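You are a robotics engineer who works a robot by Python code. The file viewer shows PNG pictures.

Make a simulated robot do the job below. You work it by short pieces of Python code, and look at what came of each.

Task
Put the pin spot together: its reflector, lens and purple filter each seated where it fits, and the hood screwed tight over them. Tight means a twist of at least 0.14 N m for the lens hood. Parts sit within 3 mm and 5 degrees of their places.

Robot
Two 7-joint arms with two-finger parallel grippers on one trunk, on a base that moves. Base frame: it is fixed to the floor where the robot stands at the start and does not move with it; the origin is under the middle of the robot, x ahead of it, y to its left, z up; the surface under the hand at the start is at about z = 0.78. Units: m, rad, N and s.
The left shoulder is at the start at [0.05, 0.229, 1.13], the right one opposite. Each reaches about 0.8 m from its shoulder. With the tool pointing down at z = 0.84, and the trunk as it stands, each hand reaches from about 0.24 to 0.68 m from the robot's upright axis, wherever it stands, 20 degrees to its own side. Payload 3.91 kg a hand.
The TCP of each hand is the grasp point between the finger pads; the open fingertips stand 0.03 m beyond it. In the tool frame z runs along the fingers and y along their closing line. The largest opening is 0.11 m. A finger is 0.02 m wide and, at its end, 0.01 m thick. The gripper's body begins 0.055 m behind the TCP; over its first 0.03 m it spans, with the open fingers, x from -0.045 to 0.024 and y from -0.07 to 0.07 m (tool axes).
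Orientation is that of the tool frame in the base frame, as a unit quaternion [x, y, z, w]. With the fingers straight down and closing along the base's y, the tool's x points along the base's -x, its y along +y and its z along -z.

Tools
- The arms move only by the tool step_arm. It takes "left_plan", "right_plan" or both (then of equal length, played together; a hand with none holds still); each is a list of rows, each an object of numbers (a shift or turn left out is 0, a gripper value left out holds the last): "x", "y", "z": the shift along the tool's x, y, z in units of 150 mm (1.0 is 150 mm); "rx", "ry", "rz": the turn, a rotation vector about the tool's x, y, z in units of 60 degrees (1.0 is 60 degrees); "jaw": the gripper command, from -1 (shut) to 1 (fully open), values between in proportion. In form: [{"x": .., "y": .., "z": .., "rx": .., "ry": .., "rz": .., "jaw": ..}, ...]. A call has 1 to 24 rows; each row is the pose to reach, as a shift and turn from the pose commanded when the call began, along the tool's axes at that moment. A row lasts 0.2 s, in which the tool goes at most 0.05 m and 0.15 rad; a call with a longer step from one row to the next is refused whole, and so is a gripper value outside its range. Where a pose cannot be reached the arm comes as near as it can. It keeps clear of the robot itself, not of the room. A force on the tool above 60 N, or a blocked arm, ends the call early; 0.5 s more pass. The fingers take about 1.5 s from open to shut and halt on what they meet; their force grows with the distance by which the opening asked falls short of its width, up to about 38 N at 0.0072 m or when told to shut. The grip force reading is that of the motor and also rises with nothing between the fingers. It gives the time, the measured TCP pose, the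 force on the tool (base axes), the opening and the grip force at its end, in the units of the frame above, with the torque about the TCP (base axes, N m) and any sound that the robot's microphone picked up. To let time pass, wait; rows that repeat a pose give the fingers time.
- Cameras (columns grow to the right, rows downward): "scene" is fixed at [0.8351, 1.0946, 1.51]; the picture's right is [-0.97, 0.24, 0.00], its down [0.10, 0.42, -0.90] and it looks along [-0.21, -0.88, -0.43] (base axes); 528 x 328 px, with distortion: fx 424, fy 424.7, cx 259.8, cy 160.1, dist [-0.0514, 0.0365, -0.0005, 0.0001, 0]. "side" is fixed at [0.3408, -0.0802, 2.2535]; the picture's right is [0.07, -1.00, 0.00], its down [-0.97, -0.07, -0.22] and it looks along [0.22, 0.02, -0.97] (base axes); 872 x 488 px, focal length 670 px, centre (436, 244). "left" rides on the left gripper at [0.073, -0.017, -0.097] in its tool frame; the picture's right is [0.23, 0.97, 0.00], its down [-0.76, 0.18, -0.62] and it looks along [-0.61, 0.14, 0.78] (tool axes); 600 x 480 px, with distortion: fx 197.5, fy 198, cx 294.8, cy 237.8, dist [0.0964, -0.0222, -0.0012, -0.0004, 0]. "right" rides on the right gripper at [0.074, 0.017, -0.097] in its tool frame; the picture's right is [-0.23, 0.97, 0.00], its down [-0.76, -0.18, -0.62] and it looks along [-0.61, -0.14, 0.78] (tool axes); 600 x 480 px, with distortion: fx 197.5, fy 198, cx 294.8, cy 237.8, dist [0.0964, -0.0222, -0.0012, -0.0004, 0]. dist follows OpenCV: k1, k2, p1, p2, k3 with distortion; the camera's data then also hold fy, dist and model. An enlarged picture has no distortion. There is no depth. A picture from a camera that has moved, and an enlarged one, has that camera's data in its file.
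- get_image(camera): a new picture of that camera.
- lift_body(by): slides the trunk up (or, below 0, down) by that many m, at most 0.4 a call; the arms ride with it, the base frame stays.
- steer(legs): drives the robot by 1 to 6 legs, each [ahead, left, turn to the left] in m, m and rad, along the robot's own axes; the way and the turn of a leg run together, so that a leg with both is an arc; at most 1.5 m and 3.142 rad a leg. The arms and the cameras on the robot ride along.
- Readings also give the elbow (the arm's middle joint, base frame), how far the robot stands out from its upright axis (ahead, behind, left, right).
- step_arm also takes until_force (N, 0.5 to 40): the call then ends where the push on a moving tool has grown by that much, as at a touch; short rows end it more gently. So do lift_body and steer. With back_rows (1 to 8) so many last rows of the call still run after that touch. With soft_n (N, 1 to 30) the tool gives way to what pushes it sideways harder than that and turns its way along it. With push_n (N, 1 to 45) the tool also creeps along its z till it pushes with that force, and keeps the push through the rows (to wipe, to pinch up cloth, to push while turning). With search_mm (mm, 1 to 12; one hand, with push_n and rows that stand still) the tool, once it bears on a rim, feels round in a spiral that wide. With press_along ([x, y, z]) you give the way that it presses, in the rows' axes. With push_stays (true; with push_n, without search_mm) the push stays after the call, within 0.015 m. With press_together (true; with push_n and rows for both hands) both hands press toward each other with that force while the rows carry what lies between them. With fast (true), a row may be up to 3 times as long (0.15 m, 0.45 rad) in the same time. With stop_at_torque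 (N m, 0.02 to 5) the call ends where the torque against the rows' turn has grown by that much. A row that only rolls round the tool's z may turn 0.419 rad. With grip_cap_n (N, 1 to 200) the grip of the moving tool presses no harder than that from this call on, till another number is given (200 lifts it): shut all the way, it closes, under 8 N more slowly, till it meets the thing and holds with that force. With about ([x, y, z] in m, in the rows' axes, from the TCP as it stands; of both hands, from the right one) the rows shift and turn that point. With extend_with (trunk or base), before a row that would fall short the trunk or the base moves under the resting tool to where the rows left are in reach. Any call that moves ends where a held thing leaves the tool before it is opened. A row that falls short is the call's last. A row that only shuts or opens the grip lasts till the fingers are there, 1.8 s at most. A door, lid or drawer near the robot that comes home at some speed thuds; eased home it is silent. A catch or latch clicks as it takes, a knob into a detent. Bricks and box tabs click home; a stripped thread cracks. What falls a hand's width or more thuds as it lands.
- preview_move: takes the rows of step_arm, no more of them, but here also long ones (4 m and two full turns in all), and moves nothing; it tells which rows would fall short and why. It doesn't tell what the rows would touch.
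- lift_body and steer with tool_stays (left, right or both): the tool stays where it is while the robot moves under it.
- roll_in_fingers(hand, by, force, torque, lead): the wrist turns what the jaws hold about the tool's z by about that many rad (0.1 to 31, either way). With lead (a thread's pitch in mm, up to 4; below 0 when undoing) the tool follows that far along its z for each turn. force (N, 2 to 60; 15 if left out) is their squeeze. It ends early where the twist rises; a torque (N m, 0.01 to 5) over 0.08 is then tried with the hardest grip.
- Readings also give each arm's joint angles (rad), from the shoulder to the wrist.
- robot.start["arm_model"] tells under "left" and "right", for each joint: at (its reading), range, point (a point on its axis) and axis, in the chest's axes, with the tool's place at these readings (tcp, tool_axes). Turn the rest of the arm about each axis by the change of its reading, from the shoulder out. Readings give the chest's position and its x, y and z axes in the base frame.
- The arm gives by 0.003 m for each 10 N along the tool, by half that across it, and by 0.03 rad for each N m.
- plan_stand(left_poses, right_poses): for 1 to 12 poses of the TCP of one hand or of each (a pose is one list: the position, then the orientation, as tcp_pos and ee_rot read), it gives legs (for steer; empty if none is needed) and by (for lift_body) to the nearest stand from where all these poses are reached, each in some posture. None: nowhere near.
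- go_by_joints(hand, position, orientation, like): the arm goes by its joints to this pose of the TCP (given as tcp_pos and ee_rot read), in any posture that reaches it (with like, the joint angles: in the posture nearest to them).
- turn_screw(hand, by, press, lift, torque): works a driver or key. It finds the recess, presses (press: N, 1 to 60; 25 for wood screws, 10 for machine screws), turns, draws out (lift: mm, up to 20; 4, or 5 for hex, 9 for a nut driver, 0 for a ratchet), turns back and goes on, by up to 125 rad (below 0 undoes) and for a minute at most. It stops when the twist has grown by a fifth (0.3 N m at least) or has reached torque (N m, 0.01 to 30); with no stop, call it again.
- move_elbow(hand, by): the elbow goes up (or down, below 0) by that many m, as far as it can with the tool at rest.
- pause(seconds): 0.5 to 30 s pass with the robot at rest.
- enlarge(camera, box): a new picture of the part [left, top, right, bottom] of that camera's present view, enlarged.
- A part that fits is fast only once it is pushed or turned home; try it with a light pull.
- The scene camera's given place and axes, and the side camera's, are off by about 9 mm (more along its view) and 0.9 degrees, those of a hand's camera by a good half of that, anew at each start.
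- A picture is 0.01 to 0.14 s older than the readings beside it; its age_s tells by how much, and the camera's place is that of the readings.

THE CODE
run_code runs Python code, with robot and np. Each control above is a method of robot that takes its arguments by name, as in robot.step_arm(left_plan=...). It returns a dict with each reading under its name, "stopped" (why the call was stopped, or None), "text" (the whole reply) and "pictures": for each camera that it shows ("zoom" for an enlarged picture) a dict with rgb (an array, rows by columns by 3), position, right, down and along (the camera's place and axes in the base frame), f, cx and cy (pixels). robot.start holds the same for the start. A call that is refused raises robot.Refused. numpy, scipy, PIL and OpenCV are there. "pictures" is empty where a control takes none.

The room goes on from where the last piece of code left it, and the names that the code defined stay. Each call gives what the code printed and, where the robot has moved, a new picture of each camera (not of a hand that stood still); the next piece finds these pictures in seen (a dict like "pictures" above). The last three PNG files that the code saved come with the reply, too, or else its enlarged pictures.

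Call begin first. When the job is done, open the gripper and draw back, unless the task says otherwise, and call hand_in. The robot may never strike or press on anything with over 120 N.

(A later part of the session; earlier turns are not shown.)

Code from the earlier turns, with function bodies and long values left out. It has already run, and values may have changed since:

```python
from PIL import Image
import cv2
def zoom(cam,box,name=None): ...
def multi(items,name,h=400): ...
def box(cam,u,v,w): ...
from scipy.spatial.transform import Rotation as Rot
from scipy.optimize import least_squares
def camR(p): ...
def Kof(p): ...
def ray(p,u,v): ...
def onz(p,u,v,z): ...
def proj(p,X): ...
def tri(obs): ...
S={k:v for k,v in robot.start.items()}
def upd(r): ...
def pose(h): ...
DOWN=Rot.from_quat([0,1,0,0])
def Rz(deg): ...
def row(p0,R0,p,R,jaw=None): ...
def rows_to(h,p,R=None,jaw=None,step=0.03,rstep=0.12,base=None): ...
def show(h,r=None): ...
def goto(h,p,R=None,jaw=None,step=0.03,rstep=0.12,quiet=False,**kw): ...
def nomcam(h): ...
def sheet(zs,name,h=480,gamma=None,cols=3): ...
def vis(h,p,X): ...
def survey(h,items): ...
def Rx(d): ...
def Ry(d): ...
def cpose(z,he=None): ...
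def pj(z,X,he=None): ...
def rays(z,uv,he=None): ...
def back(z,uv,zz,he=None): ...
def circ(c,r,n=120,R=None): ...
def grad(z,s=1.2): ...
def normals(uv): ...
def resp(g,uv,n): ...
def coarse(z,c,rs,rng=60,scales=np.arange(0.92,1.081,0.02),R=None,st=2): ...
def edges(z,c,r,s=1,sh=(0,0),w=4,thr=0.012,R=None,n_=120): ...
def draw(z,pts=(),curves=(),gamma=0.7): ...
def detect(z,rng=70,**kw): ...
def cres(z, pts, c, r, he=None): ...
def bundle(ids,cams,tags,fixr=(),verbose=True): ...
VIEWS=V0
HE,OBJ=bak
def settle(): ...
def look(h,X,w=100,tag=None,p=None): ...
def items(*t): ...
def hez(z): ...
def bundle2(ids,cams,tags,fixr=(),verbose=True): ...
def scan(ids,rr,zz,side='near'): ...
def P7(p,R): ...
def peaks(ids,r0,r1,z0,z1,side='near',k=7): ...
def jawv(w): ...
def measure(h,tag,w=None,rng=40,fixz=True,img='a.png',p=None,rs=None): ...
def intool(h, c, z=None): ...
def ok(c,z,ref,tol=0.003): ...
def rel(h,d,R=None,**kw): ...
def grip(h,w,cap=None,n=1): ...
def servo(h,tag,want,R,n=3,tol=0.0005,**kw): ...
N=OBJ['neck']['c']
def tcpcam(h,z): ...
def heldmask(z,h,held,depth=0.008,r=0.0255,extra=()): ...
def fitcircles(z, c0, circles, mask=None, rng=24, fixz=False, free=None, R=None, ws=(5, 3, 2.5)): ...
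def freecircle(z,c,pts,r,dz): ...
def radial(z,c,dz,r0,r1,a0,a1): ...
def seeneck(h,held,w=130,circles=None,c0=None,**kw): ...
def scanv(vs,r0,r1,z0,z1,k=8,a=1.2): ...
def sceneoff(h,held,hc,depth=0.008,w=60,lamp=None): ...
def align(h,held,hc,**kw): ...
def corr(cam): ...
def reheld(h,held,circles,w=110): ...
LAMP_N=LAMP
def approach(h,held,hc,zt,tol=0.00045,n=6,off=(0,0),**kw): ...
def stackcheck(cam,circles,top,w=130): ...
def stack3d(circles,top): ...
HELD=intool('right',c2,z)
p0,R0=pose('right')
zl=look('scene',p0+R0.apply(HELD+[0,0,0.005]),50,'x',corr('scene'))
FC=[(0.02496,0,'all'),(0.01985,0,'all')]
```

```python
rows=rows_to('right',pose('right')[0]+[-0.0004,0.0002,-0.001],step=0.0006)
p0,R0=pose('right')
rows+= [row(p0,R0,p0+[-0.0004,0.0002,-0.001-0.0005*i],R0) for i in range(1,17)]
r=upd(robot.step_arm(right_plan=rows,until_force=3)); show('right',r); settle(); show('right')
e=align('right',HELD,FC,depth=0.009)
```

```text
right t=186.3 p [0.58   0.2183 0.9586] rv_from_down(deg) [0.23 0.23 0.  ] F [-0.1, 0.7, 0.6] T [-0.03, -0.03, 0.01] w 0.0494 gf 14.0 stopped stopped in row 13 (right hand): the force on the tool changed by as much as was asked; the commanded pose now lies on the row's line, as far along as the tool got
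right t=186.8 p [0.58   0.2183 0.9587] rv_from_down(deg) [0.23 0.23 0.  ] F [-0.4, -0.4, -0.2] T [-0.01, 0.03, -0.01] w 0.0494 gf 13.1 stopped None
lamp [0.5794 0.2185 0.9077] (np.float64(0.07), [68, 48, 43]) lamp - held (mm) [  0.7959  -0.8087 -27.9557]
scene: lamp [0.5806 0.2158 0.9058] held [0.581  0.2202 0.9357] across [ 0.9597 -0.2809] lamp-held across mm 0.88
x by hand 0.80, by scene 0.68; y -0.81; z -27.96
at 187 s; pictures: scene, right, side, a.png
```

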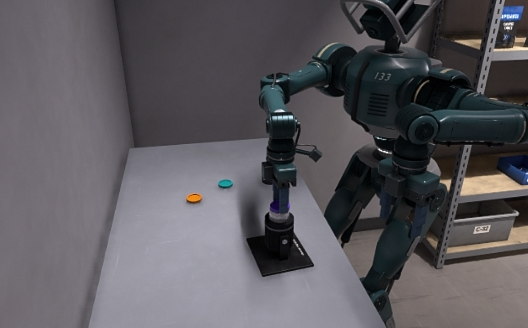

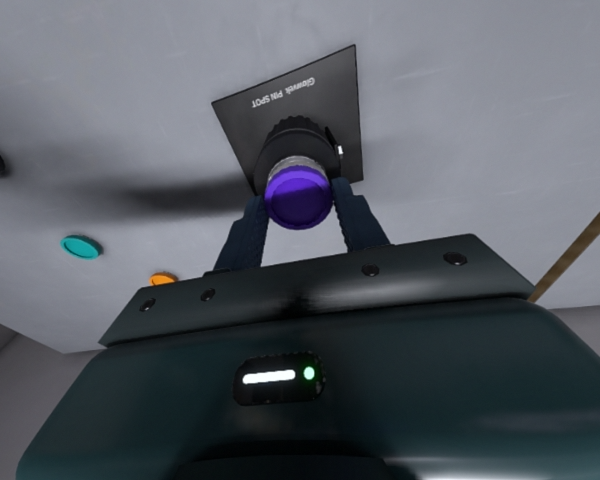

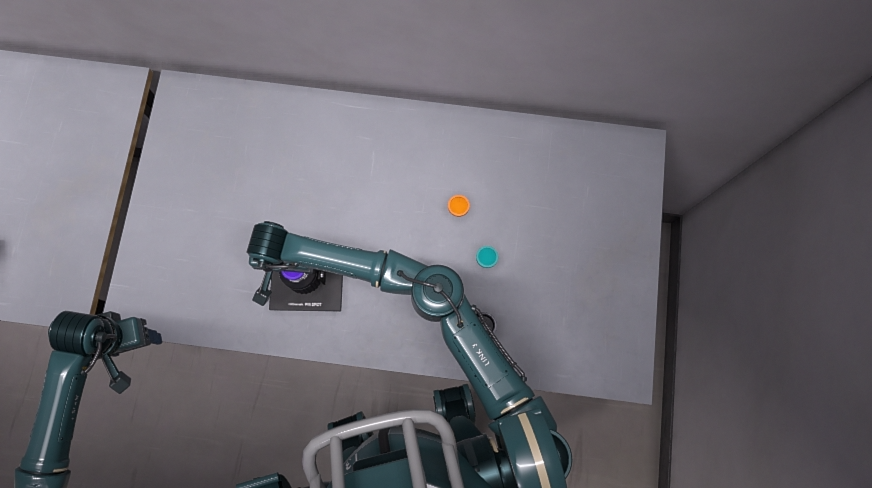

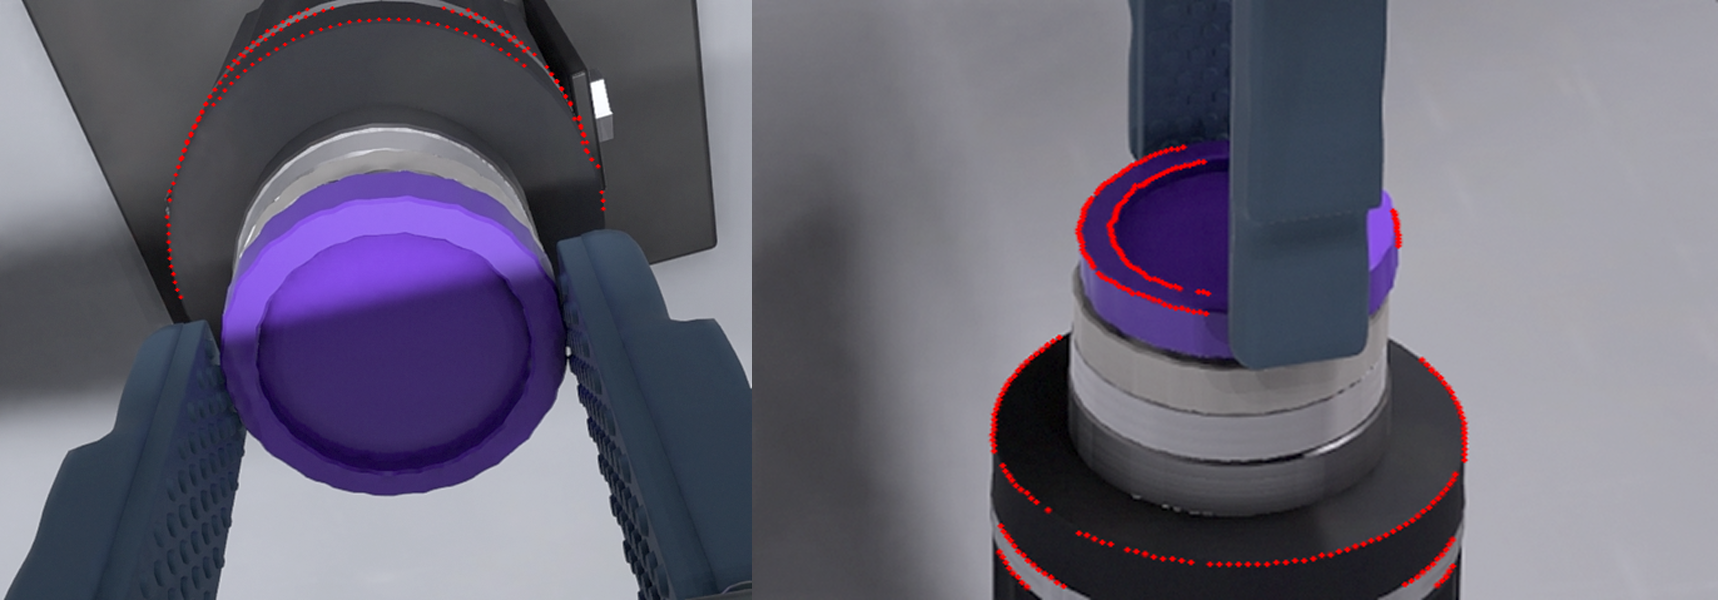

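```python
def fittilt(z,c0,circles,mask=None,rv0=(0,0),ws=(8,5,3,2.5),prior=None):
    g=grad(z,1.2); x=np.r_[c0,rv0]; H,W=z['rgb'].shape[:2]; o=cpose(z)[0]
    def res(x,pts):
        R=Rot.from_rotvec([x[3],x[4],0]); nrm=R.apply([0,0,1.]); out=[]
        for p_,(r,dz,_) in zip(pts,circles):
            if len(p_)==0: continue
            cc=x[:3]+nrm*dz; oo,d=rays(z,p_); X=oo+d*(((cc-oo)@nrm)/(d@nrm))[:,None]; q=X-cc; L=np.linalg.norm(q,axis=1); n=q/L[:,None]
            m=np.cross(np.cross(nrm,n),d); m/=np.linalg.norm(m,axis=1)[:,None]; out.append((L-r)*np.abs((m*n).sum(1))*1000)
        return np.concatenate(out)
    for w in ws:
        R=Rot.from_rotvec([x[3],x[4],0]); pts=[]
        for r,dz,side in circles:
            X=circ(x[:3]+R.apply([0,0,dz]),r,160,R); uv=pj(z,X); n=normals(uv)
            k=(uv[:,0]>9)&(uv[:,0]<W-10)&(uv[:,1]>9)&(uv[:,1]<H-10)
            d=(o-x[:3])[:2]; d/=np.linalg.norm(d); a=(X-x[:3])[:,:2]@d/r
            if side=='near': k&=a>0.3
            if side=='sil': k&=a<0.35
            if mask is not None: k&=mask[np.clip(uv[:,1],0,H-1).astype(int),np.clip(uv[:,0],0,W-1).astype(int)]==0
            uv,n=uv[k],n[k]
            if len(uv)==0: pts.append(uv); continue
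            t=np.arange(-w,w+.01,0.2); q=uv[:,None]+n[:,None]*t[None,:,None]; v=resp(g,q,n[:,None]); i=v.argmax(1)
            pts.append(q[np.arange(len(uv)),i][(v.max(1)>0.01)&(i>0)&(i<len(t)-1)])
        s=least_squares(res,x,args=(pts,),loss='soft_l1',f_scale=0.15,x_scale=[.001]*3+[.02]*2); x=s.x
    z['im']=draw(z,pts); z['fit']=(np.median(np.abs(s.fun)).round(2),[len(p) for p in pts])
    return x[:3],x[3:]
def heldtilt(h,held,circles,rv0=(0,0),w=110):
    pt,Rt=pose(h); z=look(h,pt+Rt.apply(held),w,'held',corr(h)); pt,Rt=tcpcam(h,z); m=heldmask(z,h,None)
    c=fitcircles(z,pt+Rt.apply(held),circles,m,rng=15)
    c,rv=fittilt(z,c,circles,m,rv0); t=intool(h,c,z); print('held',t*1000,'tilt about x,y deg',np.degrees(rv),z['fit']); return t,rv,z
t,rv,z=heldtilt('right',HELD,FC)
z0=[v for v in VIEWS if v['tag']=='held'][1]; pt,Rt=tcpcam('right',z0); c,rv0=fittilt(z0,pt+Rt.apply(HELD),FC); print('before',intool('right',c,z0)*1000,np.degrees(rv0))
b=look('left',N+[0,0,0.02],60,'x',corr('left'))
sheet([z['im'],b],'a.png',h=600)
```

```text
held [-0.4898  0.4167 23.709 ] tilt about x,y deg [-0.0777  2.9712] (np.float64(0.09), [105, 156])
before [-0.3857  0.4232 23.8231] [ 0.2366 -0.605 ]
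at 187 s; pictures: a.png
```

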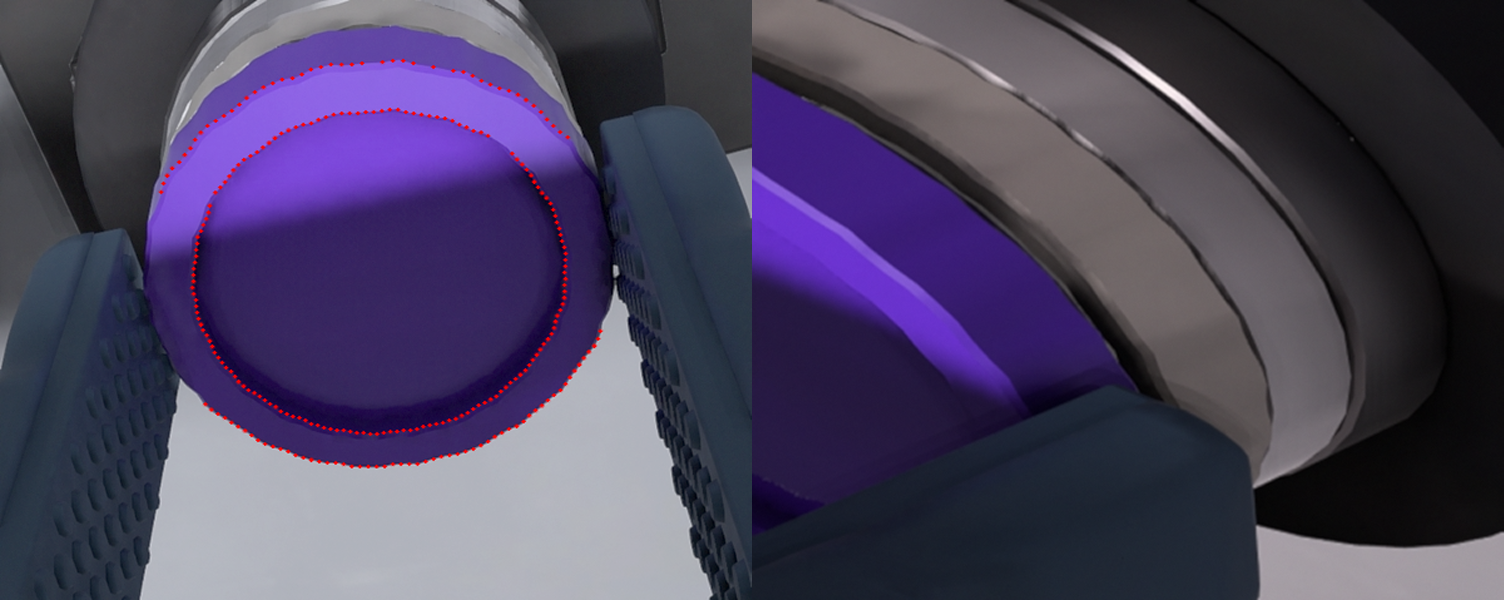

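```python
r=rel('right',[0.0011,-0.0006,0],step=0.0004,until_force=3); settle()
e=align('right',HELD,FC,depth=0.009); t,rv,z=heldtilt('right',HELD,FC,rv)
if np.hypot(e[0]+0.0004,e[1]+0.0003)<0.0007:
    r=rel('right',[0,0,-0.003],step=0.0004,until_force=3); settle()
    e=align('right',HELD,FC,depth=0.009); t,rv,z=heldtilt('right',HELD,FC,rv)
```

```text
right t=187.8 p [0.5814 0.2172 0.9577] rv_from_down(deg) [ 0.23  0.23 -0.11] F [0.7, 0.3, 0.5] T [0.0, 0.03, 0.02] w 0.0494 gf 14.0 stopped None
lamp [0.5806 0.2181 0.908 ] (np.float64(0.06), [68, 59, 46]) lamp - held (mm) [ -0.0812  -0.6016 -28.1516]
scene: lamp [0.5805 0.2157 0.9058] held [0.5814 0.2184 0.9347] across [ 0.9597 -0.2809] lamp-held across mm -0.13
x by hand -0.08, by scene -0.31; y -0.60; z -28.15
held [-0.5241  0.4096 23.7567] tilt about x,y deg [-0.1773  2.8143] (np.float64(0.09), [107, 154])
right t=190.2 p [0.5813 0.2171 0.9566] rv_from_down(deg) [ 0.23  0.11 -0.11] F [-0.5, -0.7, 1.2] T [-0.01, -0.01, 0.04] w 0.0494 gf 14.1 stopped None
lamp [0.5791 0.2178 0.9081] (np.float64(0.07), [69, 47, 40]) lamp - held (mm) [ -0.7887  -0.2952 -26.108 ]
scene: lamp [0.5805 0.216  0.9058] held [0.5817 0.2179 0.9334] across [ 0.9597 -0.2809] lamp-held across mm -0.62
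x by hand -0.79, by scene -0.73; y -0.30; z -26.11
held [-0.359   0.3935 23.6798] tilt about x,y deg [ 0.1971 -0.3413] (np.float64(0.1), [105, 153])
at 191 s; pictures: scene, side, a.png
```

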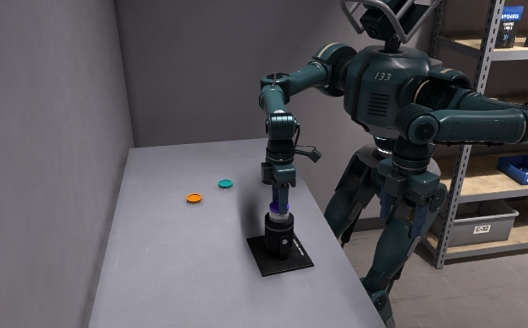

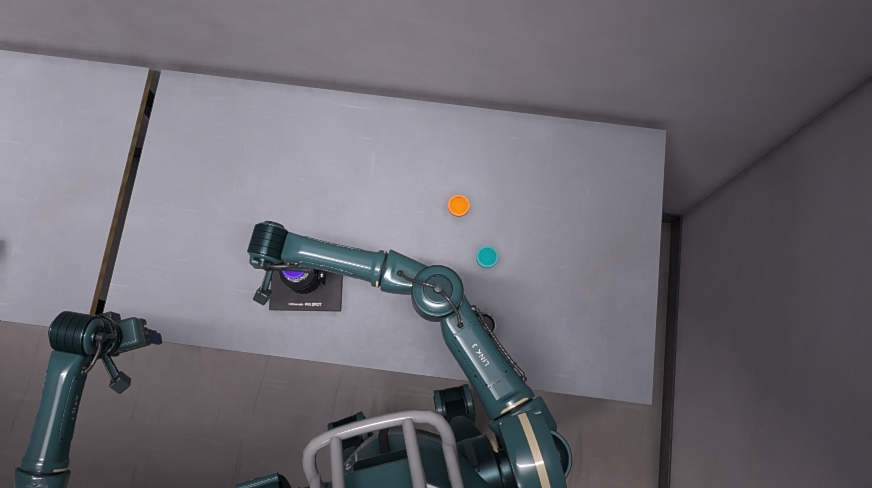

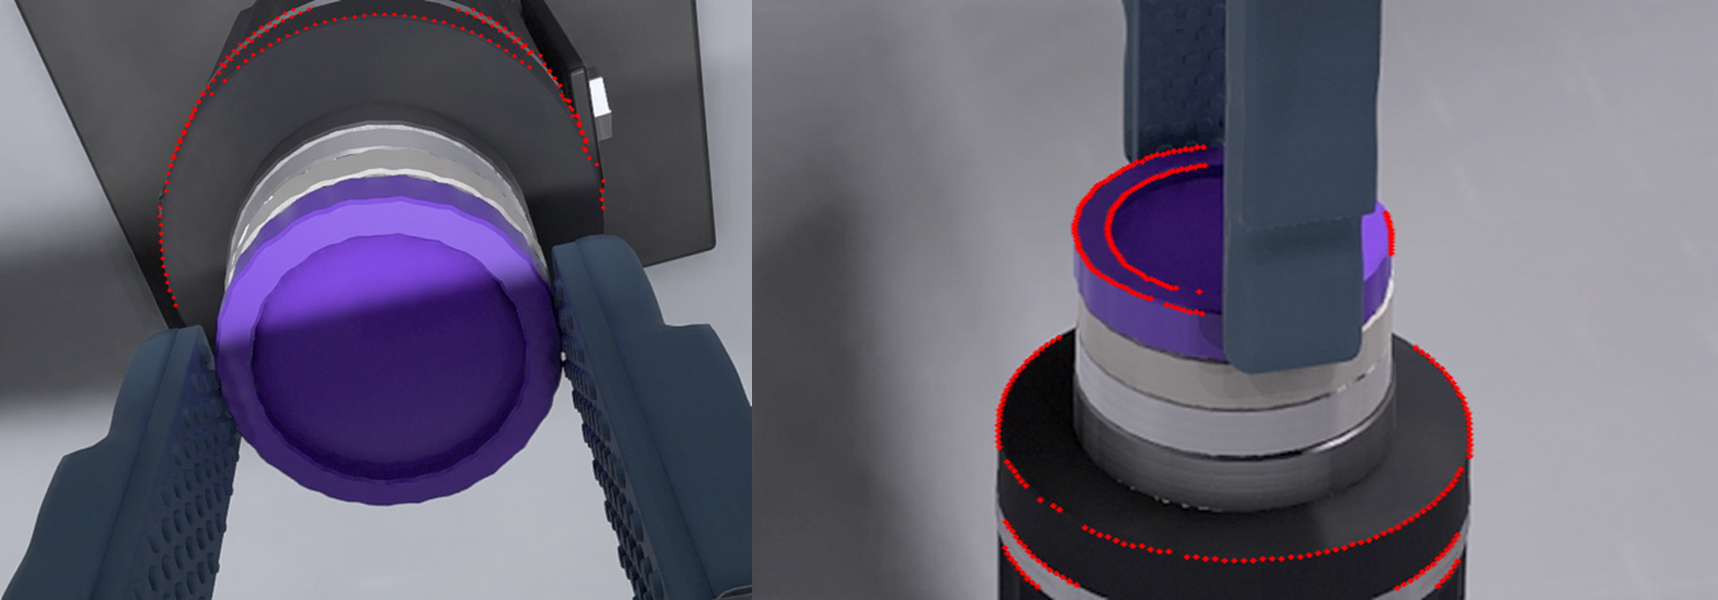

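```python
for k in range(4):
    if np.hypot(*e[:2])<0.0005: break
    d=e[:2]*max(0.7,0.00052/np.hypot(*e[:2]))
    r=rel('right',[d[0],d[1],0],step=0.0006,until_force=3); settle()
    e=align('right',HELD,FC,depth=0.009)
t,rv,z=heldtilt('right',HELD,FC)
grip('right',0.07)
rel('right',[0,0,0.035],step=0.007); settle()
a,d=stackcheck('right',FC,0.0266,150)
goto('right',[0.58,0.0,1.02],DOWN,step=0.02)
goto('right',[0.52,-0.18,0.95],DOWN,step=0.02,jaw=jawv(0.09)); settle()
FILT_D,b,c_=stack3d(FC,0.0266)
sheet([a['im'],b['rgb'],c_['im']],'a.png',h=420)
```

```text
right t=191.4 p [0.5795 0.2169 0.9558] rv_from_down(deg) [0.11 0.   0.  ] F [0.4, 0.1, 2.2] T [-0.07, -0.05, 0.05] w 0.0494 gf 13.8 stopped None
lamp [0.5794 0.218  0.9071] (np.float64(0.06), [71, 46, 43]) lamp - held (mm) [ -0.1933  -0.3453 -26.1581]
scene: lamp [0.5806 0.216  0.9058] held [0.5809 0.2169 0.9328] across [ 0.9597 -0.2809] lamp-held across mm -0.12
x by hand -0.19, by scene -0.22; y -0.35; z -26.16
held [-0.3826  0.3816 23.729 ] tilt about x,y deg [ 0.0454 -0.6331] (np.float64(0.1), [105, 154])
right t=192.4 p [0.5801 0.2167 0.9561] rv_from_down(deg) [0.11 0.   0.  ] F [-0.3, 0.3, 1.0] T [0.01, -0.01, 0.0] w 0.0704 gf 0.0 stopped None
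right t=194.0 p [0.5787 0.216  0.9922] rv_from_down(deg) [0.11 0.11 0.  ] F [1.3, 0.6, 0.9] T [0.01, 0.01, -0.01] w 0.0704 gf 0.0 stopped None
right lamp [0.58   0.2172 0.9074] part-lamp mm [ 0.0795  0.3488 26.7192] (np.float64(0.1), [146, 160])
right t=197.2 p [0.5805 0.0004 1.0175] rv_from_down(deg) [0.34 0.   0.  ] F [-0.6, -0.6, 0.0] T [-0.02, -0.03, -0.01] w 0.0704 gf 0.0 stopped None
right t=199.7 p [ 0.5203 -0.1826  0.9517] rv_from_down(deg) [ 0.    0.   -0.11] F [0.2, -0.6, 0.6] T [0.0, -0.01, -0.02] w 0.0903 gf 0.0 stopped None
scene lamp [0.5805 0.2157 0.9058] part-lamp mm [ 0.3264  0.3712 26.6   ] (np.float64(0.09), [157, 160])
side lamp [0.5807 0.2162 0.9058] part-lamp mm [ 0.1974  0.1729 26.6   ] (np.float64(0.17), [139, 145])
part relative to neck, mm [ 0.246   0.1924 26.4748]
at 200 s; pictures: scene, right, side, a.png
```

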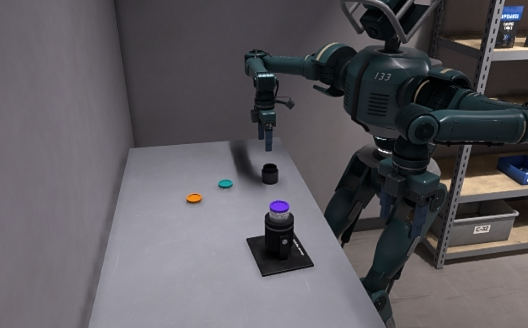

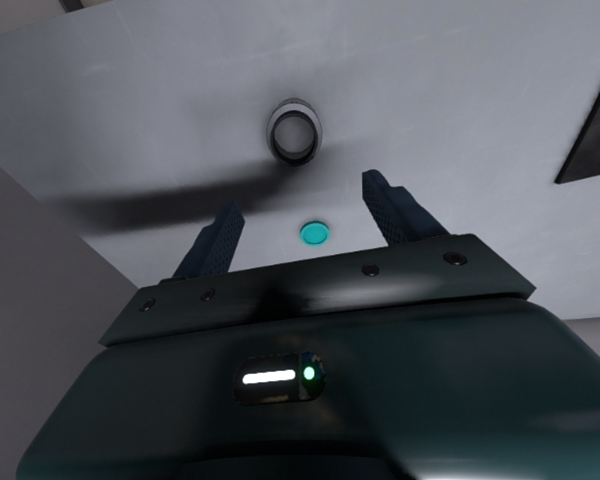

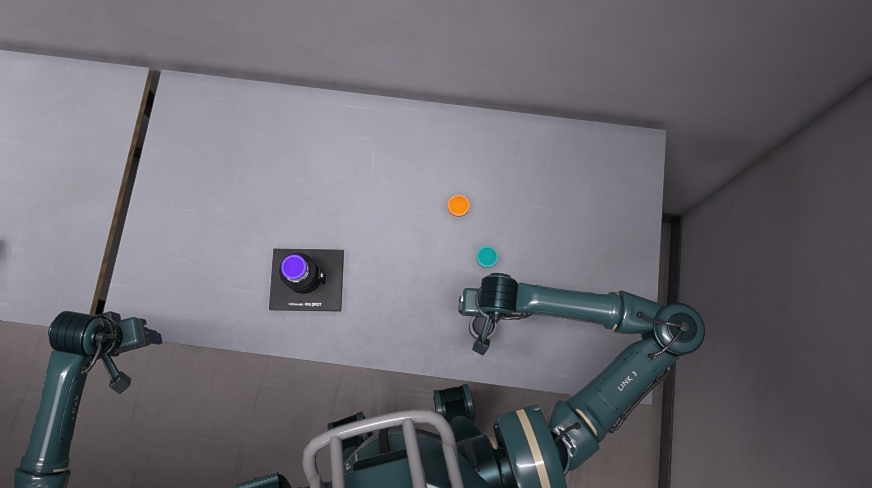

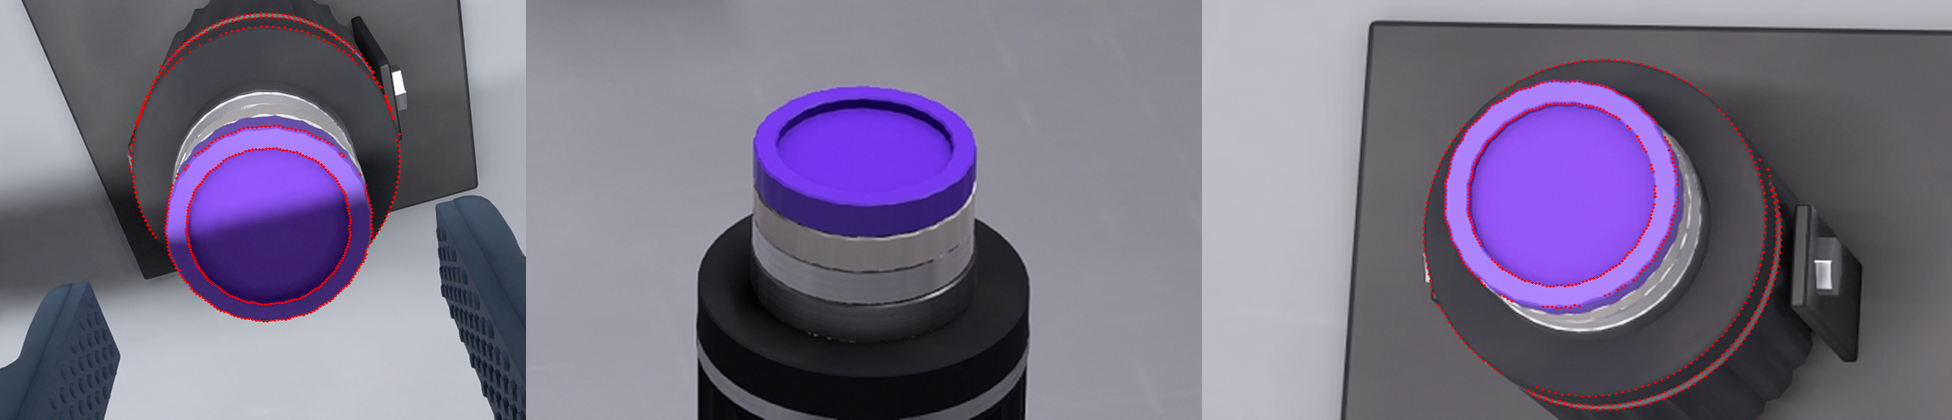

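```python
c=OBJ['hood']['c']
goto('right',[c[0],c[1],0.90],DOWN,step=0.015); settle()
z=look('right',c+[0,0,-0.02],120,'hood',corr('right'))
HC=[(0.0237,0,'all'),(0.0210,0,'all'),(0.029,-0.0155,'near')]
c2=fitcircles(z,c,HC); print(c2,z['fit'],intool('right',c2,z)*1000)
for a in[(-0.6,0.6),(1.2,1.9),(-1.9,-1.2),(2.6,3.6)]: radial(z,c2,0,0.018,0.026,*a)
vs=[(z,c2)]+[(VIEWS[i],c) for i in(21,31,43)]
scanv(vs,0.027,0.031,-0.024,-0.012); scanv(vs,0.027,0.031,-0.064,-0.054)
sheet([z['im'],draw(z,gamma=0.45)],'a.png',h=640)
```

```text
right t=201.4 p [ 0.5037 -0.178   0.8985] rv_from_down(deg) [-0.11  0.    0.  ] F [-0.7, 0.8, 0.2] T [0.0, -0.04, -0.01] w 0.0903 gf 0.1 stopped None
[ 0.5025 -0.1802  0.8407] (np.float64(0.12), [144, 137, 57]) [ 0.6853 -1.2626 59.4244]
0 (-0.6, 0.6) ['18.15(0.038)', '18.90(0.040)', '19.50(0.043)', '20.90(0.292)', '21.30(0.130)', '23.25(0.100)', '23.90(0.170)']
0 (1.2, 1.9) ['18.35(0.032)', '18.75(0.027)', '19.40(0.034)', '19.55(0.034)', '19.75(0.035)', '20.30(0.028)', '20.75(0.088)', '21.30(0.055)', '22.00(0.013)', '22.35(0.013)', '23.30(0.055)', '23.75(0.095)', '24.20(0.064)', '24.85(0.068)', '25.20(0.063)', '25.50(0.058)', '25.65(0.057)']
0 (-1.9, -1.2) ['18.45(0.036)', '18.60(0.036)', '18.85(0.041)', '19.05(0.046)', '19.35(0.046)', '19.60(0.046)', '20.15(0.047)', '20.90(0.030)', '21.40(0.015)', '21.90(0.014)', '22.25(0.016)', '22.55(0.013)', '22.90(0.014)', '23.95(0.123)', '24.90(0.112)']
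0 (2.6, 3.6) ['18.05(0.012)', '18.45(0.014)', '18.90(0.013)', '20.15(0.014)', '20.80(0.018)', '21.50(0.030)', '22.05(0.013)', '22.35(0.016)', '23.65(0.899)', '24.85(0.016)']
['r29.4 dz-20.4 (0.460)', 'r29.6 dz-19.2 (0.445)', 'r30.3 dz-14.8 (0.400)', 'r29.4 dz-16.2 (0.399)', 'r29.5 dz-15.0 (0.398)', 'r28.9 dz-15.6 (0.397)', 'r30.7 dz-13.0 (0.333)', 'r28.2 dz-21.2 (0.326)']
['r29.3 dz-57.0 (0.399)', 'r27.0 dz-54.0 (0.136)']
at 202 s; pictures: scene, right, side, a.png
```

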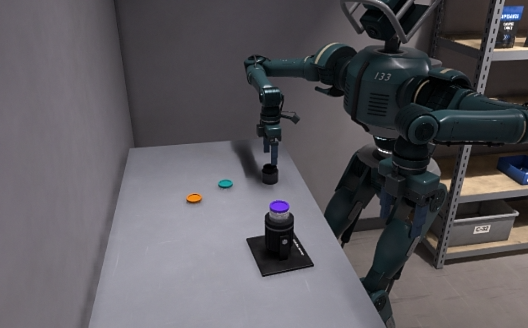

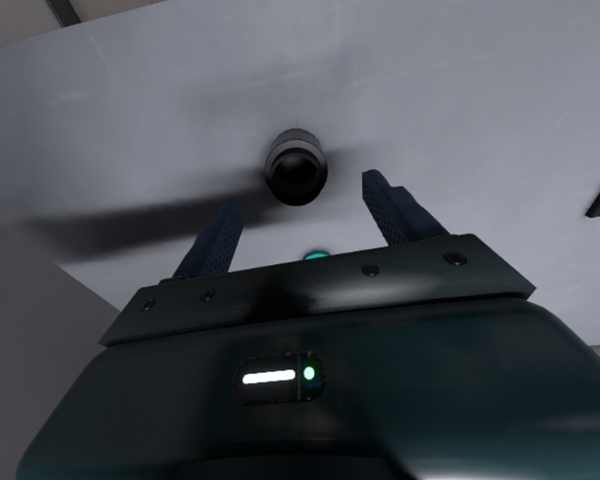

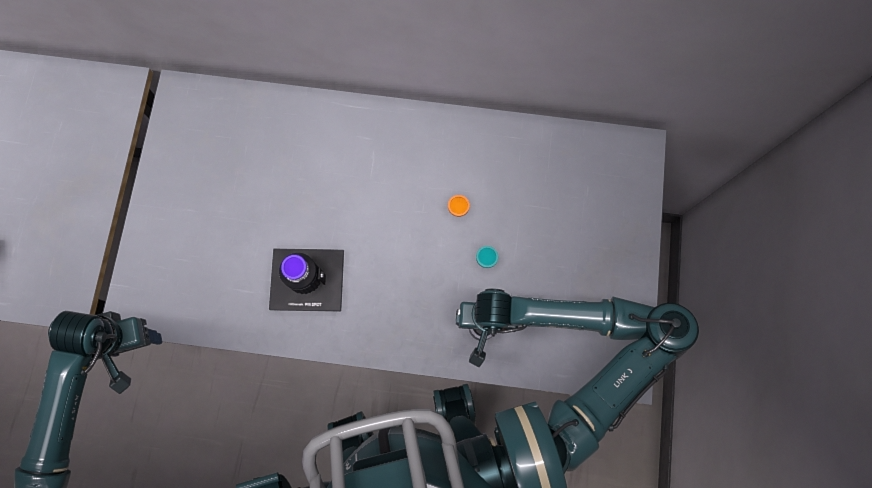

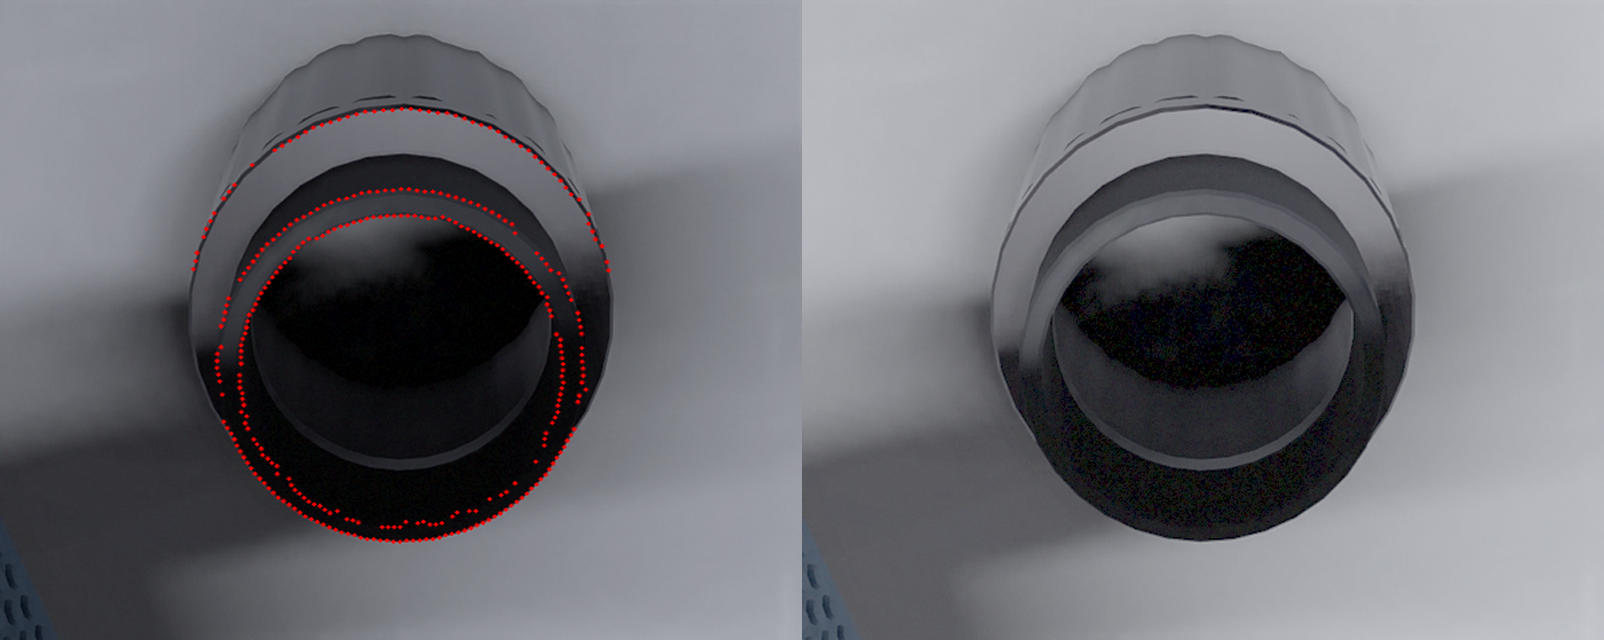

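```python
HC=[(0.0237,0,'all'),(0.0209,0,'near'),(0.0289,-0.0156,'near'),(0.0294,-0.0162,'sil'),(0.0293,-0.057,'near')]
def seehood(h,c,w=150):
    z=look(h,c+[0,0,-0.02],w,'hood',corr(h)); c2=fitcircles(z,c,HC,heldmask(z,h,None),rng=24); t=intool(h,c2,z); print('hood',c2,z['fit'],'in tool',t*1000); return c2,t,z
c2,t,z=seehood('right',c,130)
goto('right',[c[0],c[1],0.875],DOWN,step=0.008,until_force=4); settle()
c2,t,z=seehood('right',c)
if np.linalg.norm(c2-c)<0.004:
    p0,R0=pose('right'); goto('right',p0+R0.apply(t-[0,0,-0.008]),DOWN,step=0.006,until_force=4); settle()
    c2,t,z=seehood('right',c,170)
Image.fromarray(z['im']).save('a.png')
```

```text
hood [ 0.5026 -0.1803  0.8404] (np.float64(0.12), [146, 61, 48, 73, 60]) in tool [ 0.6215 -1.2872 59.7906]
right t=203.4 p [ 0.501  -0.1823  0.8763] rv_from_down(deg) [-0.11  0.    0.  ] F [0.3, -0.4, 0.7] T [-0.03, 0.01, 0.05] w 0.0903 gf 0.2 stopped None
hood [ 0.5024 -0.1801  0.8392] (np.float64(0.1), [146, 62, 51, 75, 61]) in tool [-0.775   1.3428 36.3197]
right t=206.1 p [ 0.4993 -0.1798  0.8316] rv_from_down(deg) [-0.11  0.    0.  ] F [0.0, 0.3, -0.5] T [0.02, 0.0, -0.02] w 0.0903 gf 0.1 stopped None
hood [ 0.5018 -0.1812  0.8408] (np.float64(0.09), [155, 60, 37, 65, 64]) in tool [-0.5392 -0.3089 -7.621 ]
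at 207 s; pictures: scene, right, side, a.png
```

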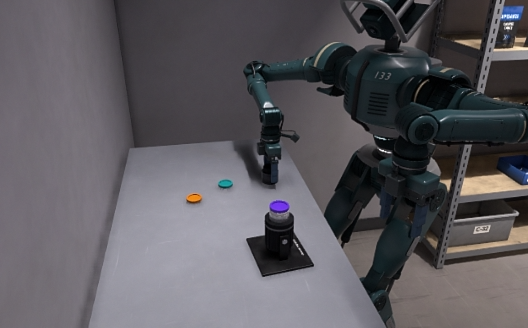

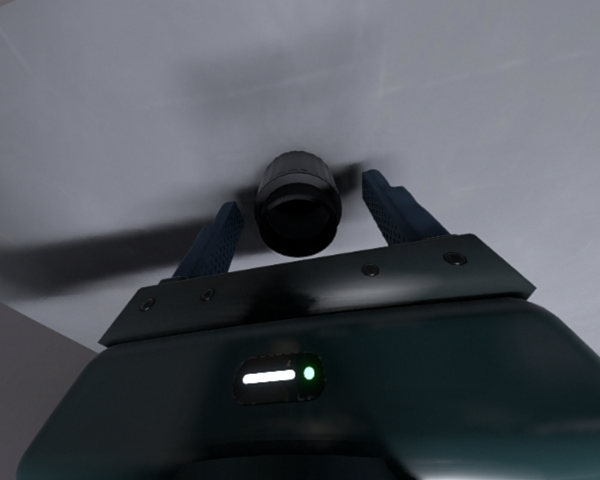

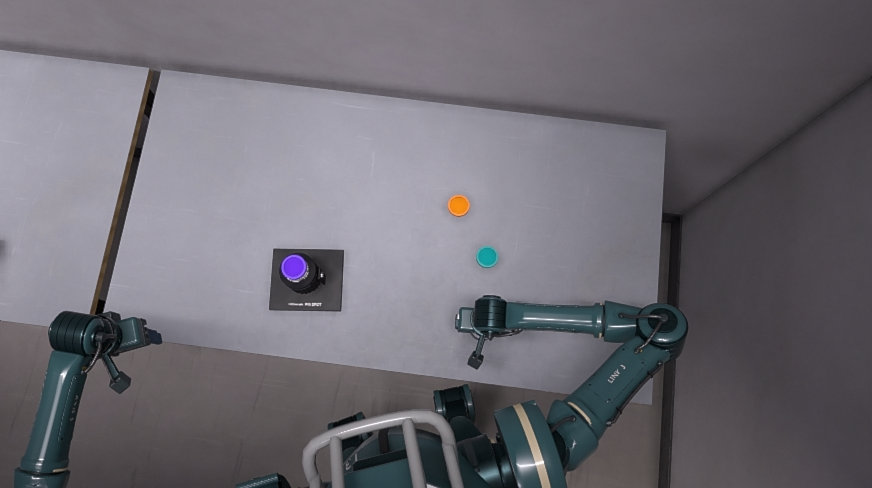

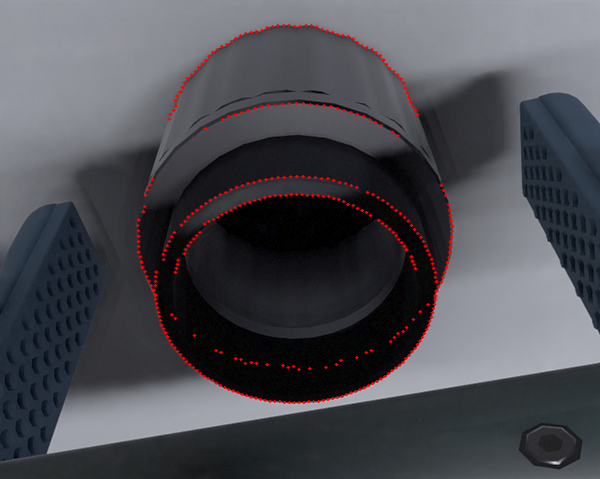

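```python
grip('right',0,cap=20); settle()
c2,HELD,z=seehood('right',c,170)
rel('right',[0,0,0.02],step=0.007)
goto('right',[0.53,-0.15,0.97],DOWN,step=0.025)
goto('right',[0.60,0.03,1.10],Rx(45)*DOWN,step=0.025,rstep=0.1); settle()
p0,R0=pose('right'); zl=look('scene',p0+R0.apply(HELD+[0,0,0.04]),50,'x',corr('scene'))
Image.fromarray(cv2.resize(draw(zl,gamma=0.4),None,fx=2,fy=2,interpolation=cv2.INTER_CUBIC)).save('a.png')
```

```text
right t=208.5 p [ 0.4994 -0.1799  0.8319] rv_from_down(deg) [-0.11  0.    0.  ] F [-0.1, 0.3, -0.5] T [0.01, -0.01, 0.01] w 0.0585 gf 19.2 stopped None
hood [ 0.5017 -0.1805  0.8408] (np.float64(0.08), [131, 56, 29, 39, 62]) in tool [-0.5017  0.4903 -7.5881]
right t=210.0 p [ 0.5014 -0.1797  0.8523] rv_from_down(deg) [-0.11  0.    0.  ] F [-1.4, -1.6, -0.5] T [0.0, 0.02, 0.03] w 0.0585 gf 18.6 stopped None
right t=211.7 p [ 0.5298 -0.1498  0.97  ] rv_from_down(deg) [0.46 0.   0.11] F [-0.4, 0.6, -0.8] T [-0.04, -0.01, 0.02] w 0.0585 gf 18.1 stopped None
right t=214.3 p [0.6004 0.0284 1.0972] rv_from_down(deg) [45.03  0.    0.  ] F [-0.2, 0.0, -0.2] T [-0.02, -0.02, 0.01] w 0.0585 gf 18.0 stopped None
at 215 s; pictures: scene, right, side, a.png
```

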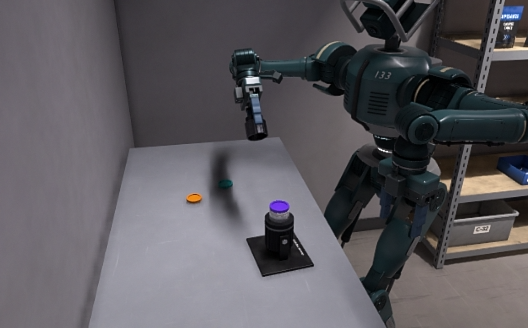

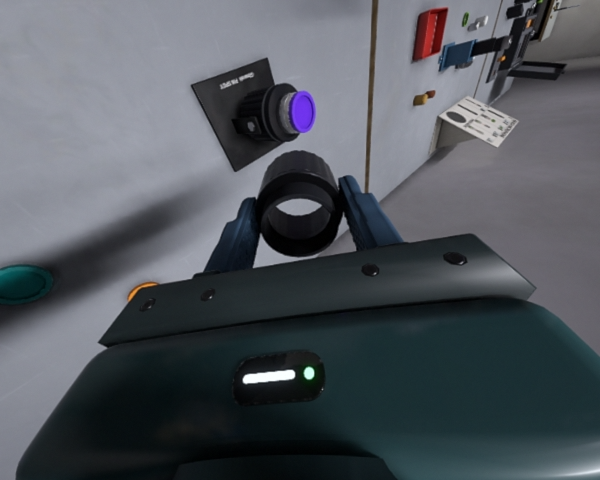

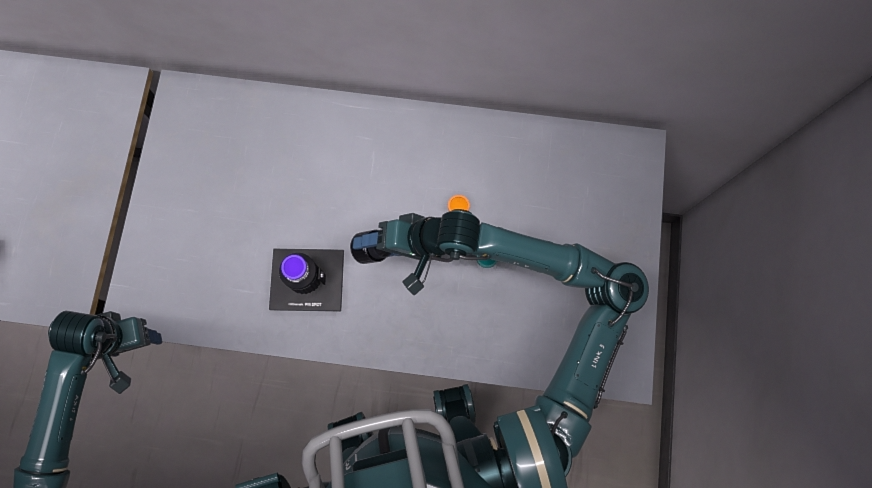

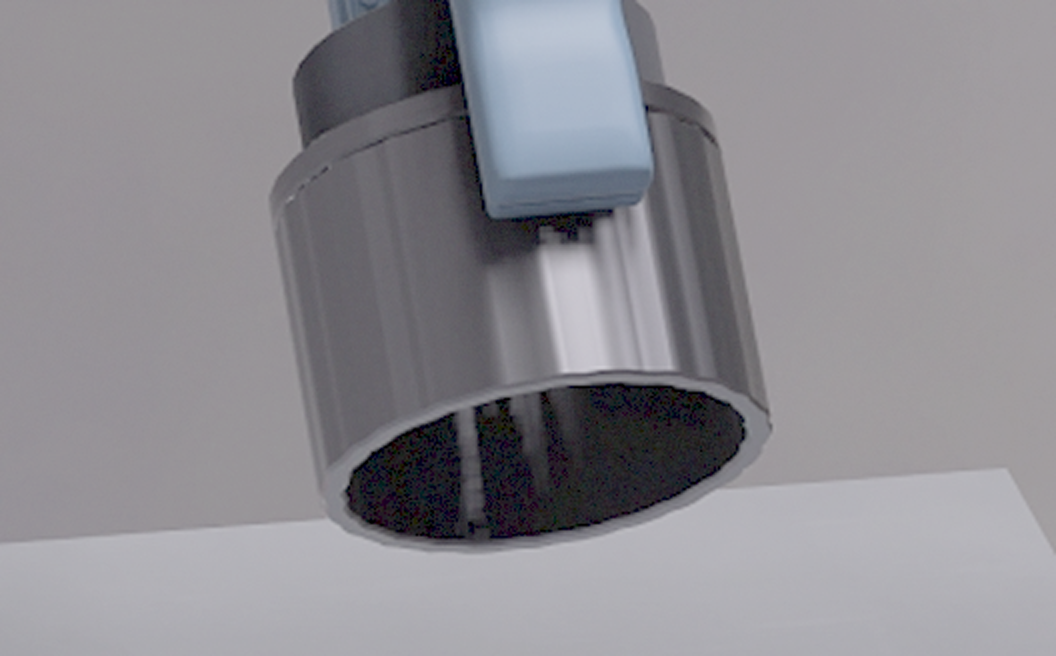

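```python
goto('right',[0.585,0.12,1.06],DOWN,step=0.025,rstep=0.1)
goto('right',[N[0],N[1],1.005],DOWN,step=0.02); settle()
HB=HELD+[0,0,0.057]   # centre of the lower rim, in the tool frame
HCB=[(r,dz+0.057,s) for r,dz,s in HC]
def halign(h='right',img=True,w=170):
    global HB
    N=OBJ['neck']['c']; pt,Rt=pose(h)
    z=look(h,pt+Rt.apply(HB+[0,0,-0.005]),w,'neck',corr(h)); pt,Rt=tcpcam(h,z); fm=heldmask(z,h,None)
    hb=fitcircles(z,pt+Rt.apply(HB),HCB,fm,rng=9); a=z['cp']; f1=z['fit']
    m=heldmask(z,h,HB+[0,0,-0.0414],depth=0.0414,r=0.0295,extra=[(0.024,-0.0156)])
    c=fitcircles(z,N,LAMP_N[2:],m,rng=15); z['im']=draw(z,a+z['cp']); e=c-hb
    print('hand: rim in tool',intool(h,hb,z)*1000,f1,'lamp',c,z['fit'])
    pt,Rt=pose(h); hw=pt+Rt.apply(HB); hw[2]=N[2]-e[2]
    zs=look('scene',(N+hw)/2+[0,0,0.012],80,'neck',corr('scene')); oo=cpose(zs)[0]
    def mk(Qs):
        m=np.zeros(zs['rgb'].shape[:2],np.uint8)
        for Q in Qs: cv2.fillConvexPoly(m,cv2.convexHull(np.round(pj(zs,Q)).astype(np.int32)),1)
        return cv2.dilate(m,np.ones((7,7),np.uint8))
    wd=S[h+'_grip_width']/2
    fing=[pt+Rt.apply(np.array([[x,s*(wd+y),zz] for x in(-.011,.011) for y in(-.001,.014) for zz in(-0.06,.031)])) for s in(-1,1)]
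    c1=fitcircles(zs,N,LAMP_N[2:],mk(fing+[np.vstack([circ(hw+[0,0,0.042],0.030),circ([hw[0],hw[1],min(hw[2],N[2])],0.030)])]),rng=9,fixz=True,ws=(3,2)); a=zs['cp']
    # skirt's side lines
    v=hw-oo; u=np.array([-v[1],v[0],0]); u/=np.linalg.norm(u); u*=np.sign(u[0]); g=grad(zs,0.8); offs=[]; pts=[]
    hs=np.arange(0.002,0.038,0.001); tt=np.arange(-0.003,0.003,0.00005); fmask=mk(fing)
    for s in(-1,1):
        o=[]
        for hh in hs:
            uv=pj(zs,hw+[0,0,hh]+(s*0.0293+tt)[:,None]*u); i=resp(g,uv,np.array([1.,0])).argmax()
            o.append(tt[i] if fmask[int(uv[i,1]),int(uv[i,0])]==0 else np.nan); pts.append(uv[i])
        offs.append(np.array(o))
    mid=(offs[0]+offs[1])/2; wid=offs[1]-offs[0]; k=np.abs(wid-np.nanmedian(wid))<0.0004
    s=(c1-hw)@u-np.median(mid[k]); sl=np.polyfit(hs[k],mid[k],1)[0]
    zs['im']=draw(zs,a+[pts]); x2=(s-e[1]*u[1])/u[0]
    print('x by hand %.2f, by scene %.2f (n %d, width %.1f, lean %.2f deg); y %.2f; rim over neck %.2f'%(e[0]*1e3,x2*1e3,k.sum(),58.6+np.nanmedian(wid)*1e3,np.degrees(sl),e[1]*1e3,-e[2]*1e3))
    if img: sheet([z['im'],zs['im']],'a.png',h=600)
    return np.array([(e[0]+x2)/2,e[1],e[2]])
e=halign()
```

```text
right t=216.8 p [0.5843 0.1218 1.0626] rv_from_down(deg) [-0.23 -0.11 -0.11] F [0.5, 0.1, -0.3] T [-0.02, 0.0, -0.03] w 0.0585 gf 18.9 stopped None
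right t=218.4 p [0.5818 0.2143 1.0058] rv_from_down(deg) [ 0.23  0.11 -0.11] F [-0.4, -0.8, -0.8] T [0.02, 0.0, -0.04] w 0.0585 gf 18.5 stopped None
hand: rim in tool [-0.5681  0.3507 49.4242] (np.float64(0.08), [125, 50, 32, 32, 62]) lamp [0.5795 0.2178 0.9079] (np.float64(0.22), [54, 26, 18])
x by hand -3.46, by scene -1.18 (n 30, width 56.4, lean 0.19 deg); y 2.56; rim over neck 48.63
at 219 s; pictures: scene, right, side, a.png
```

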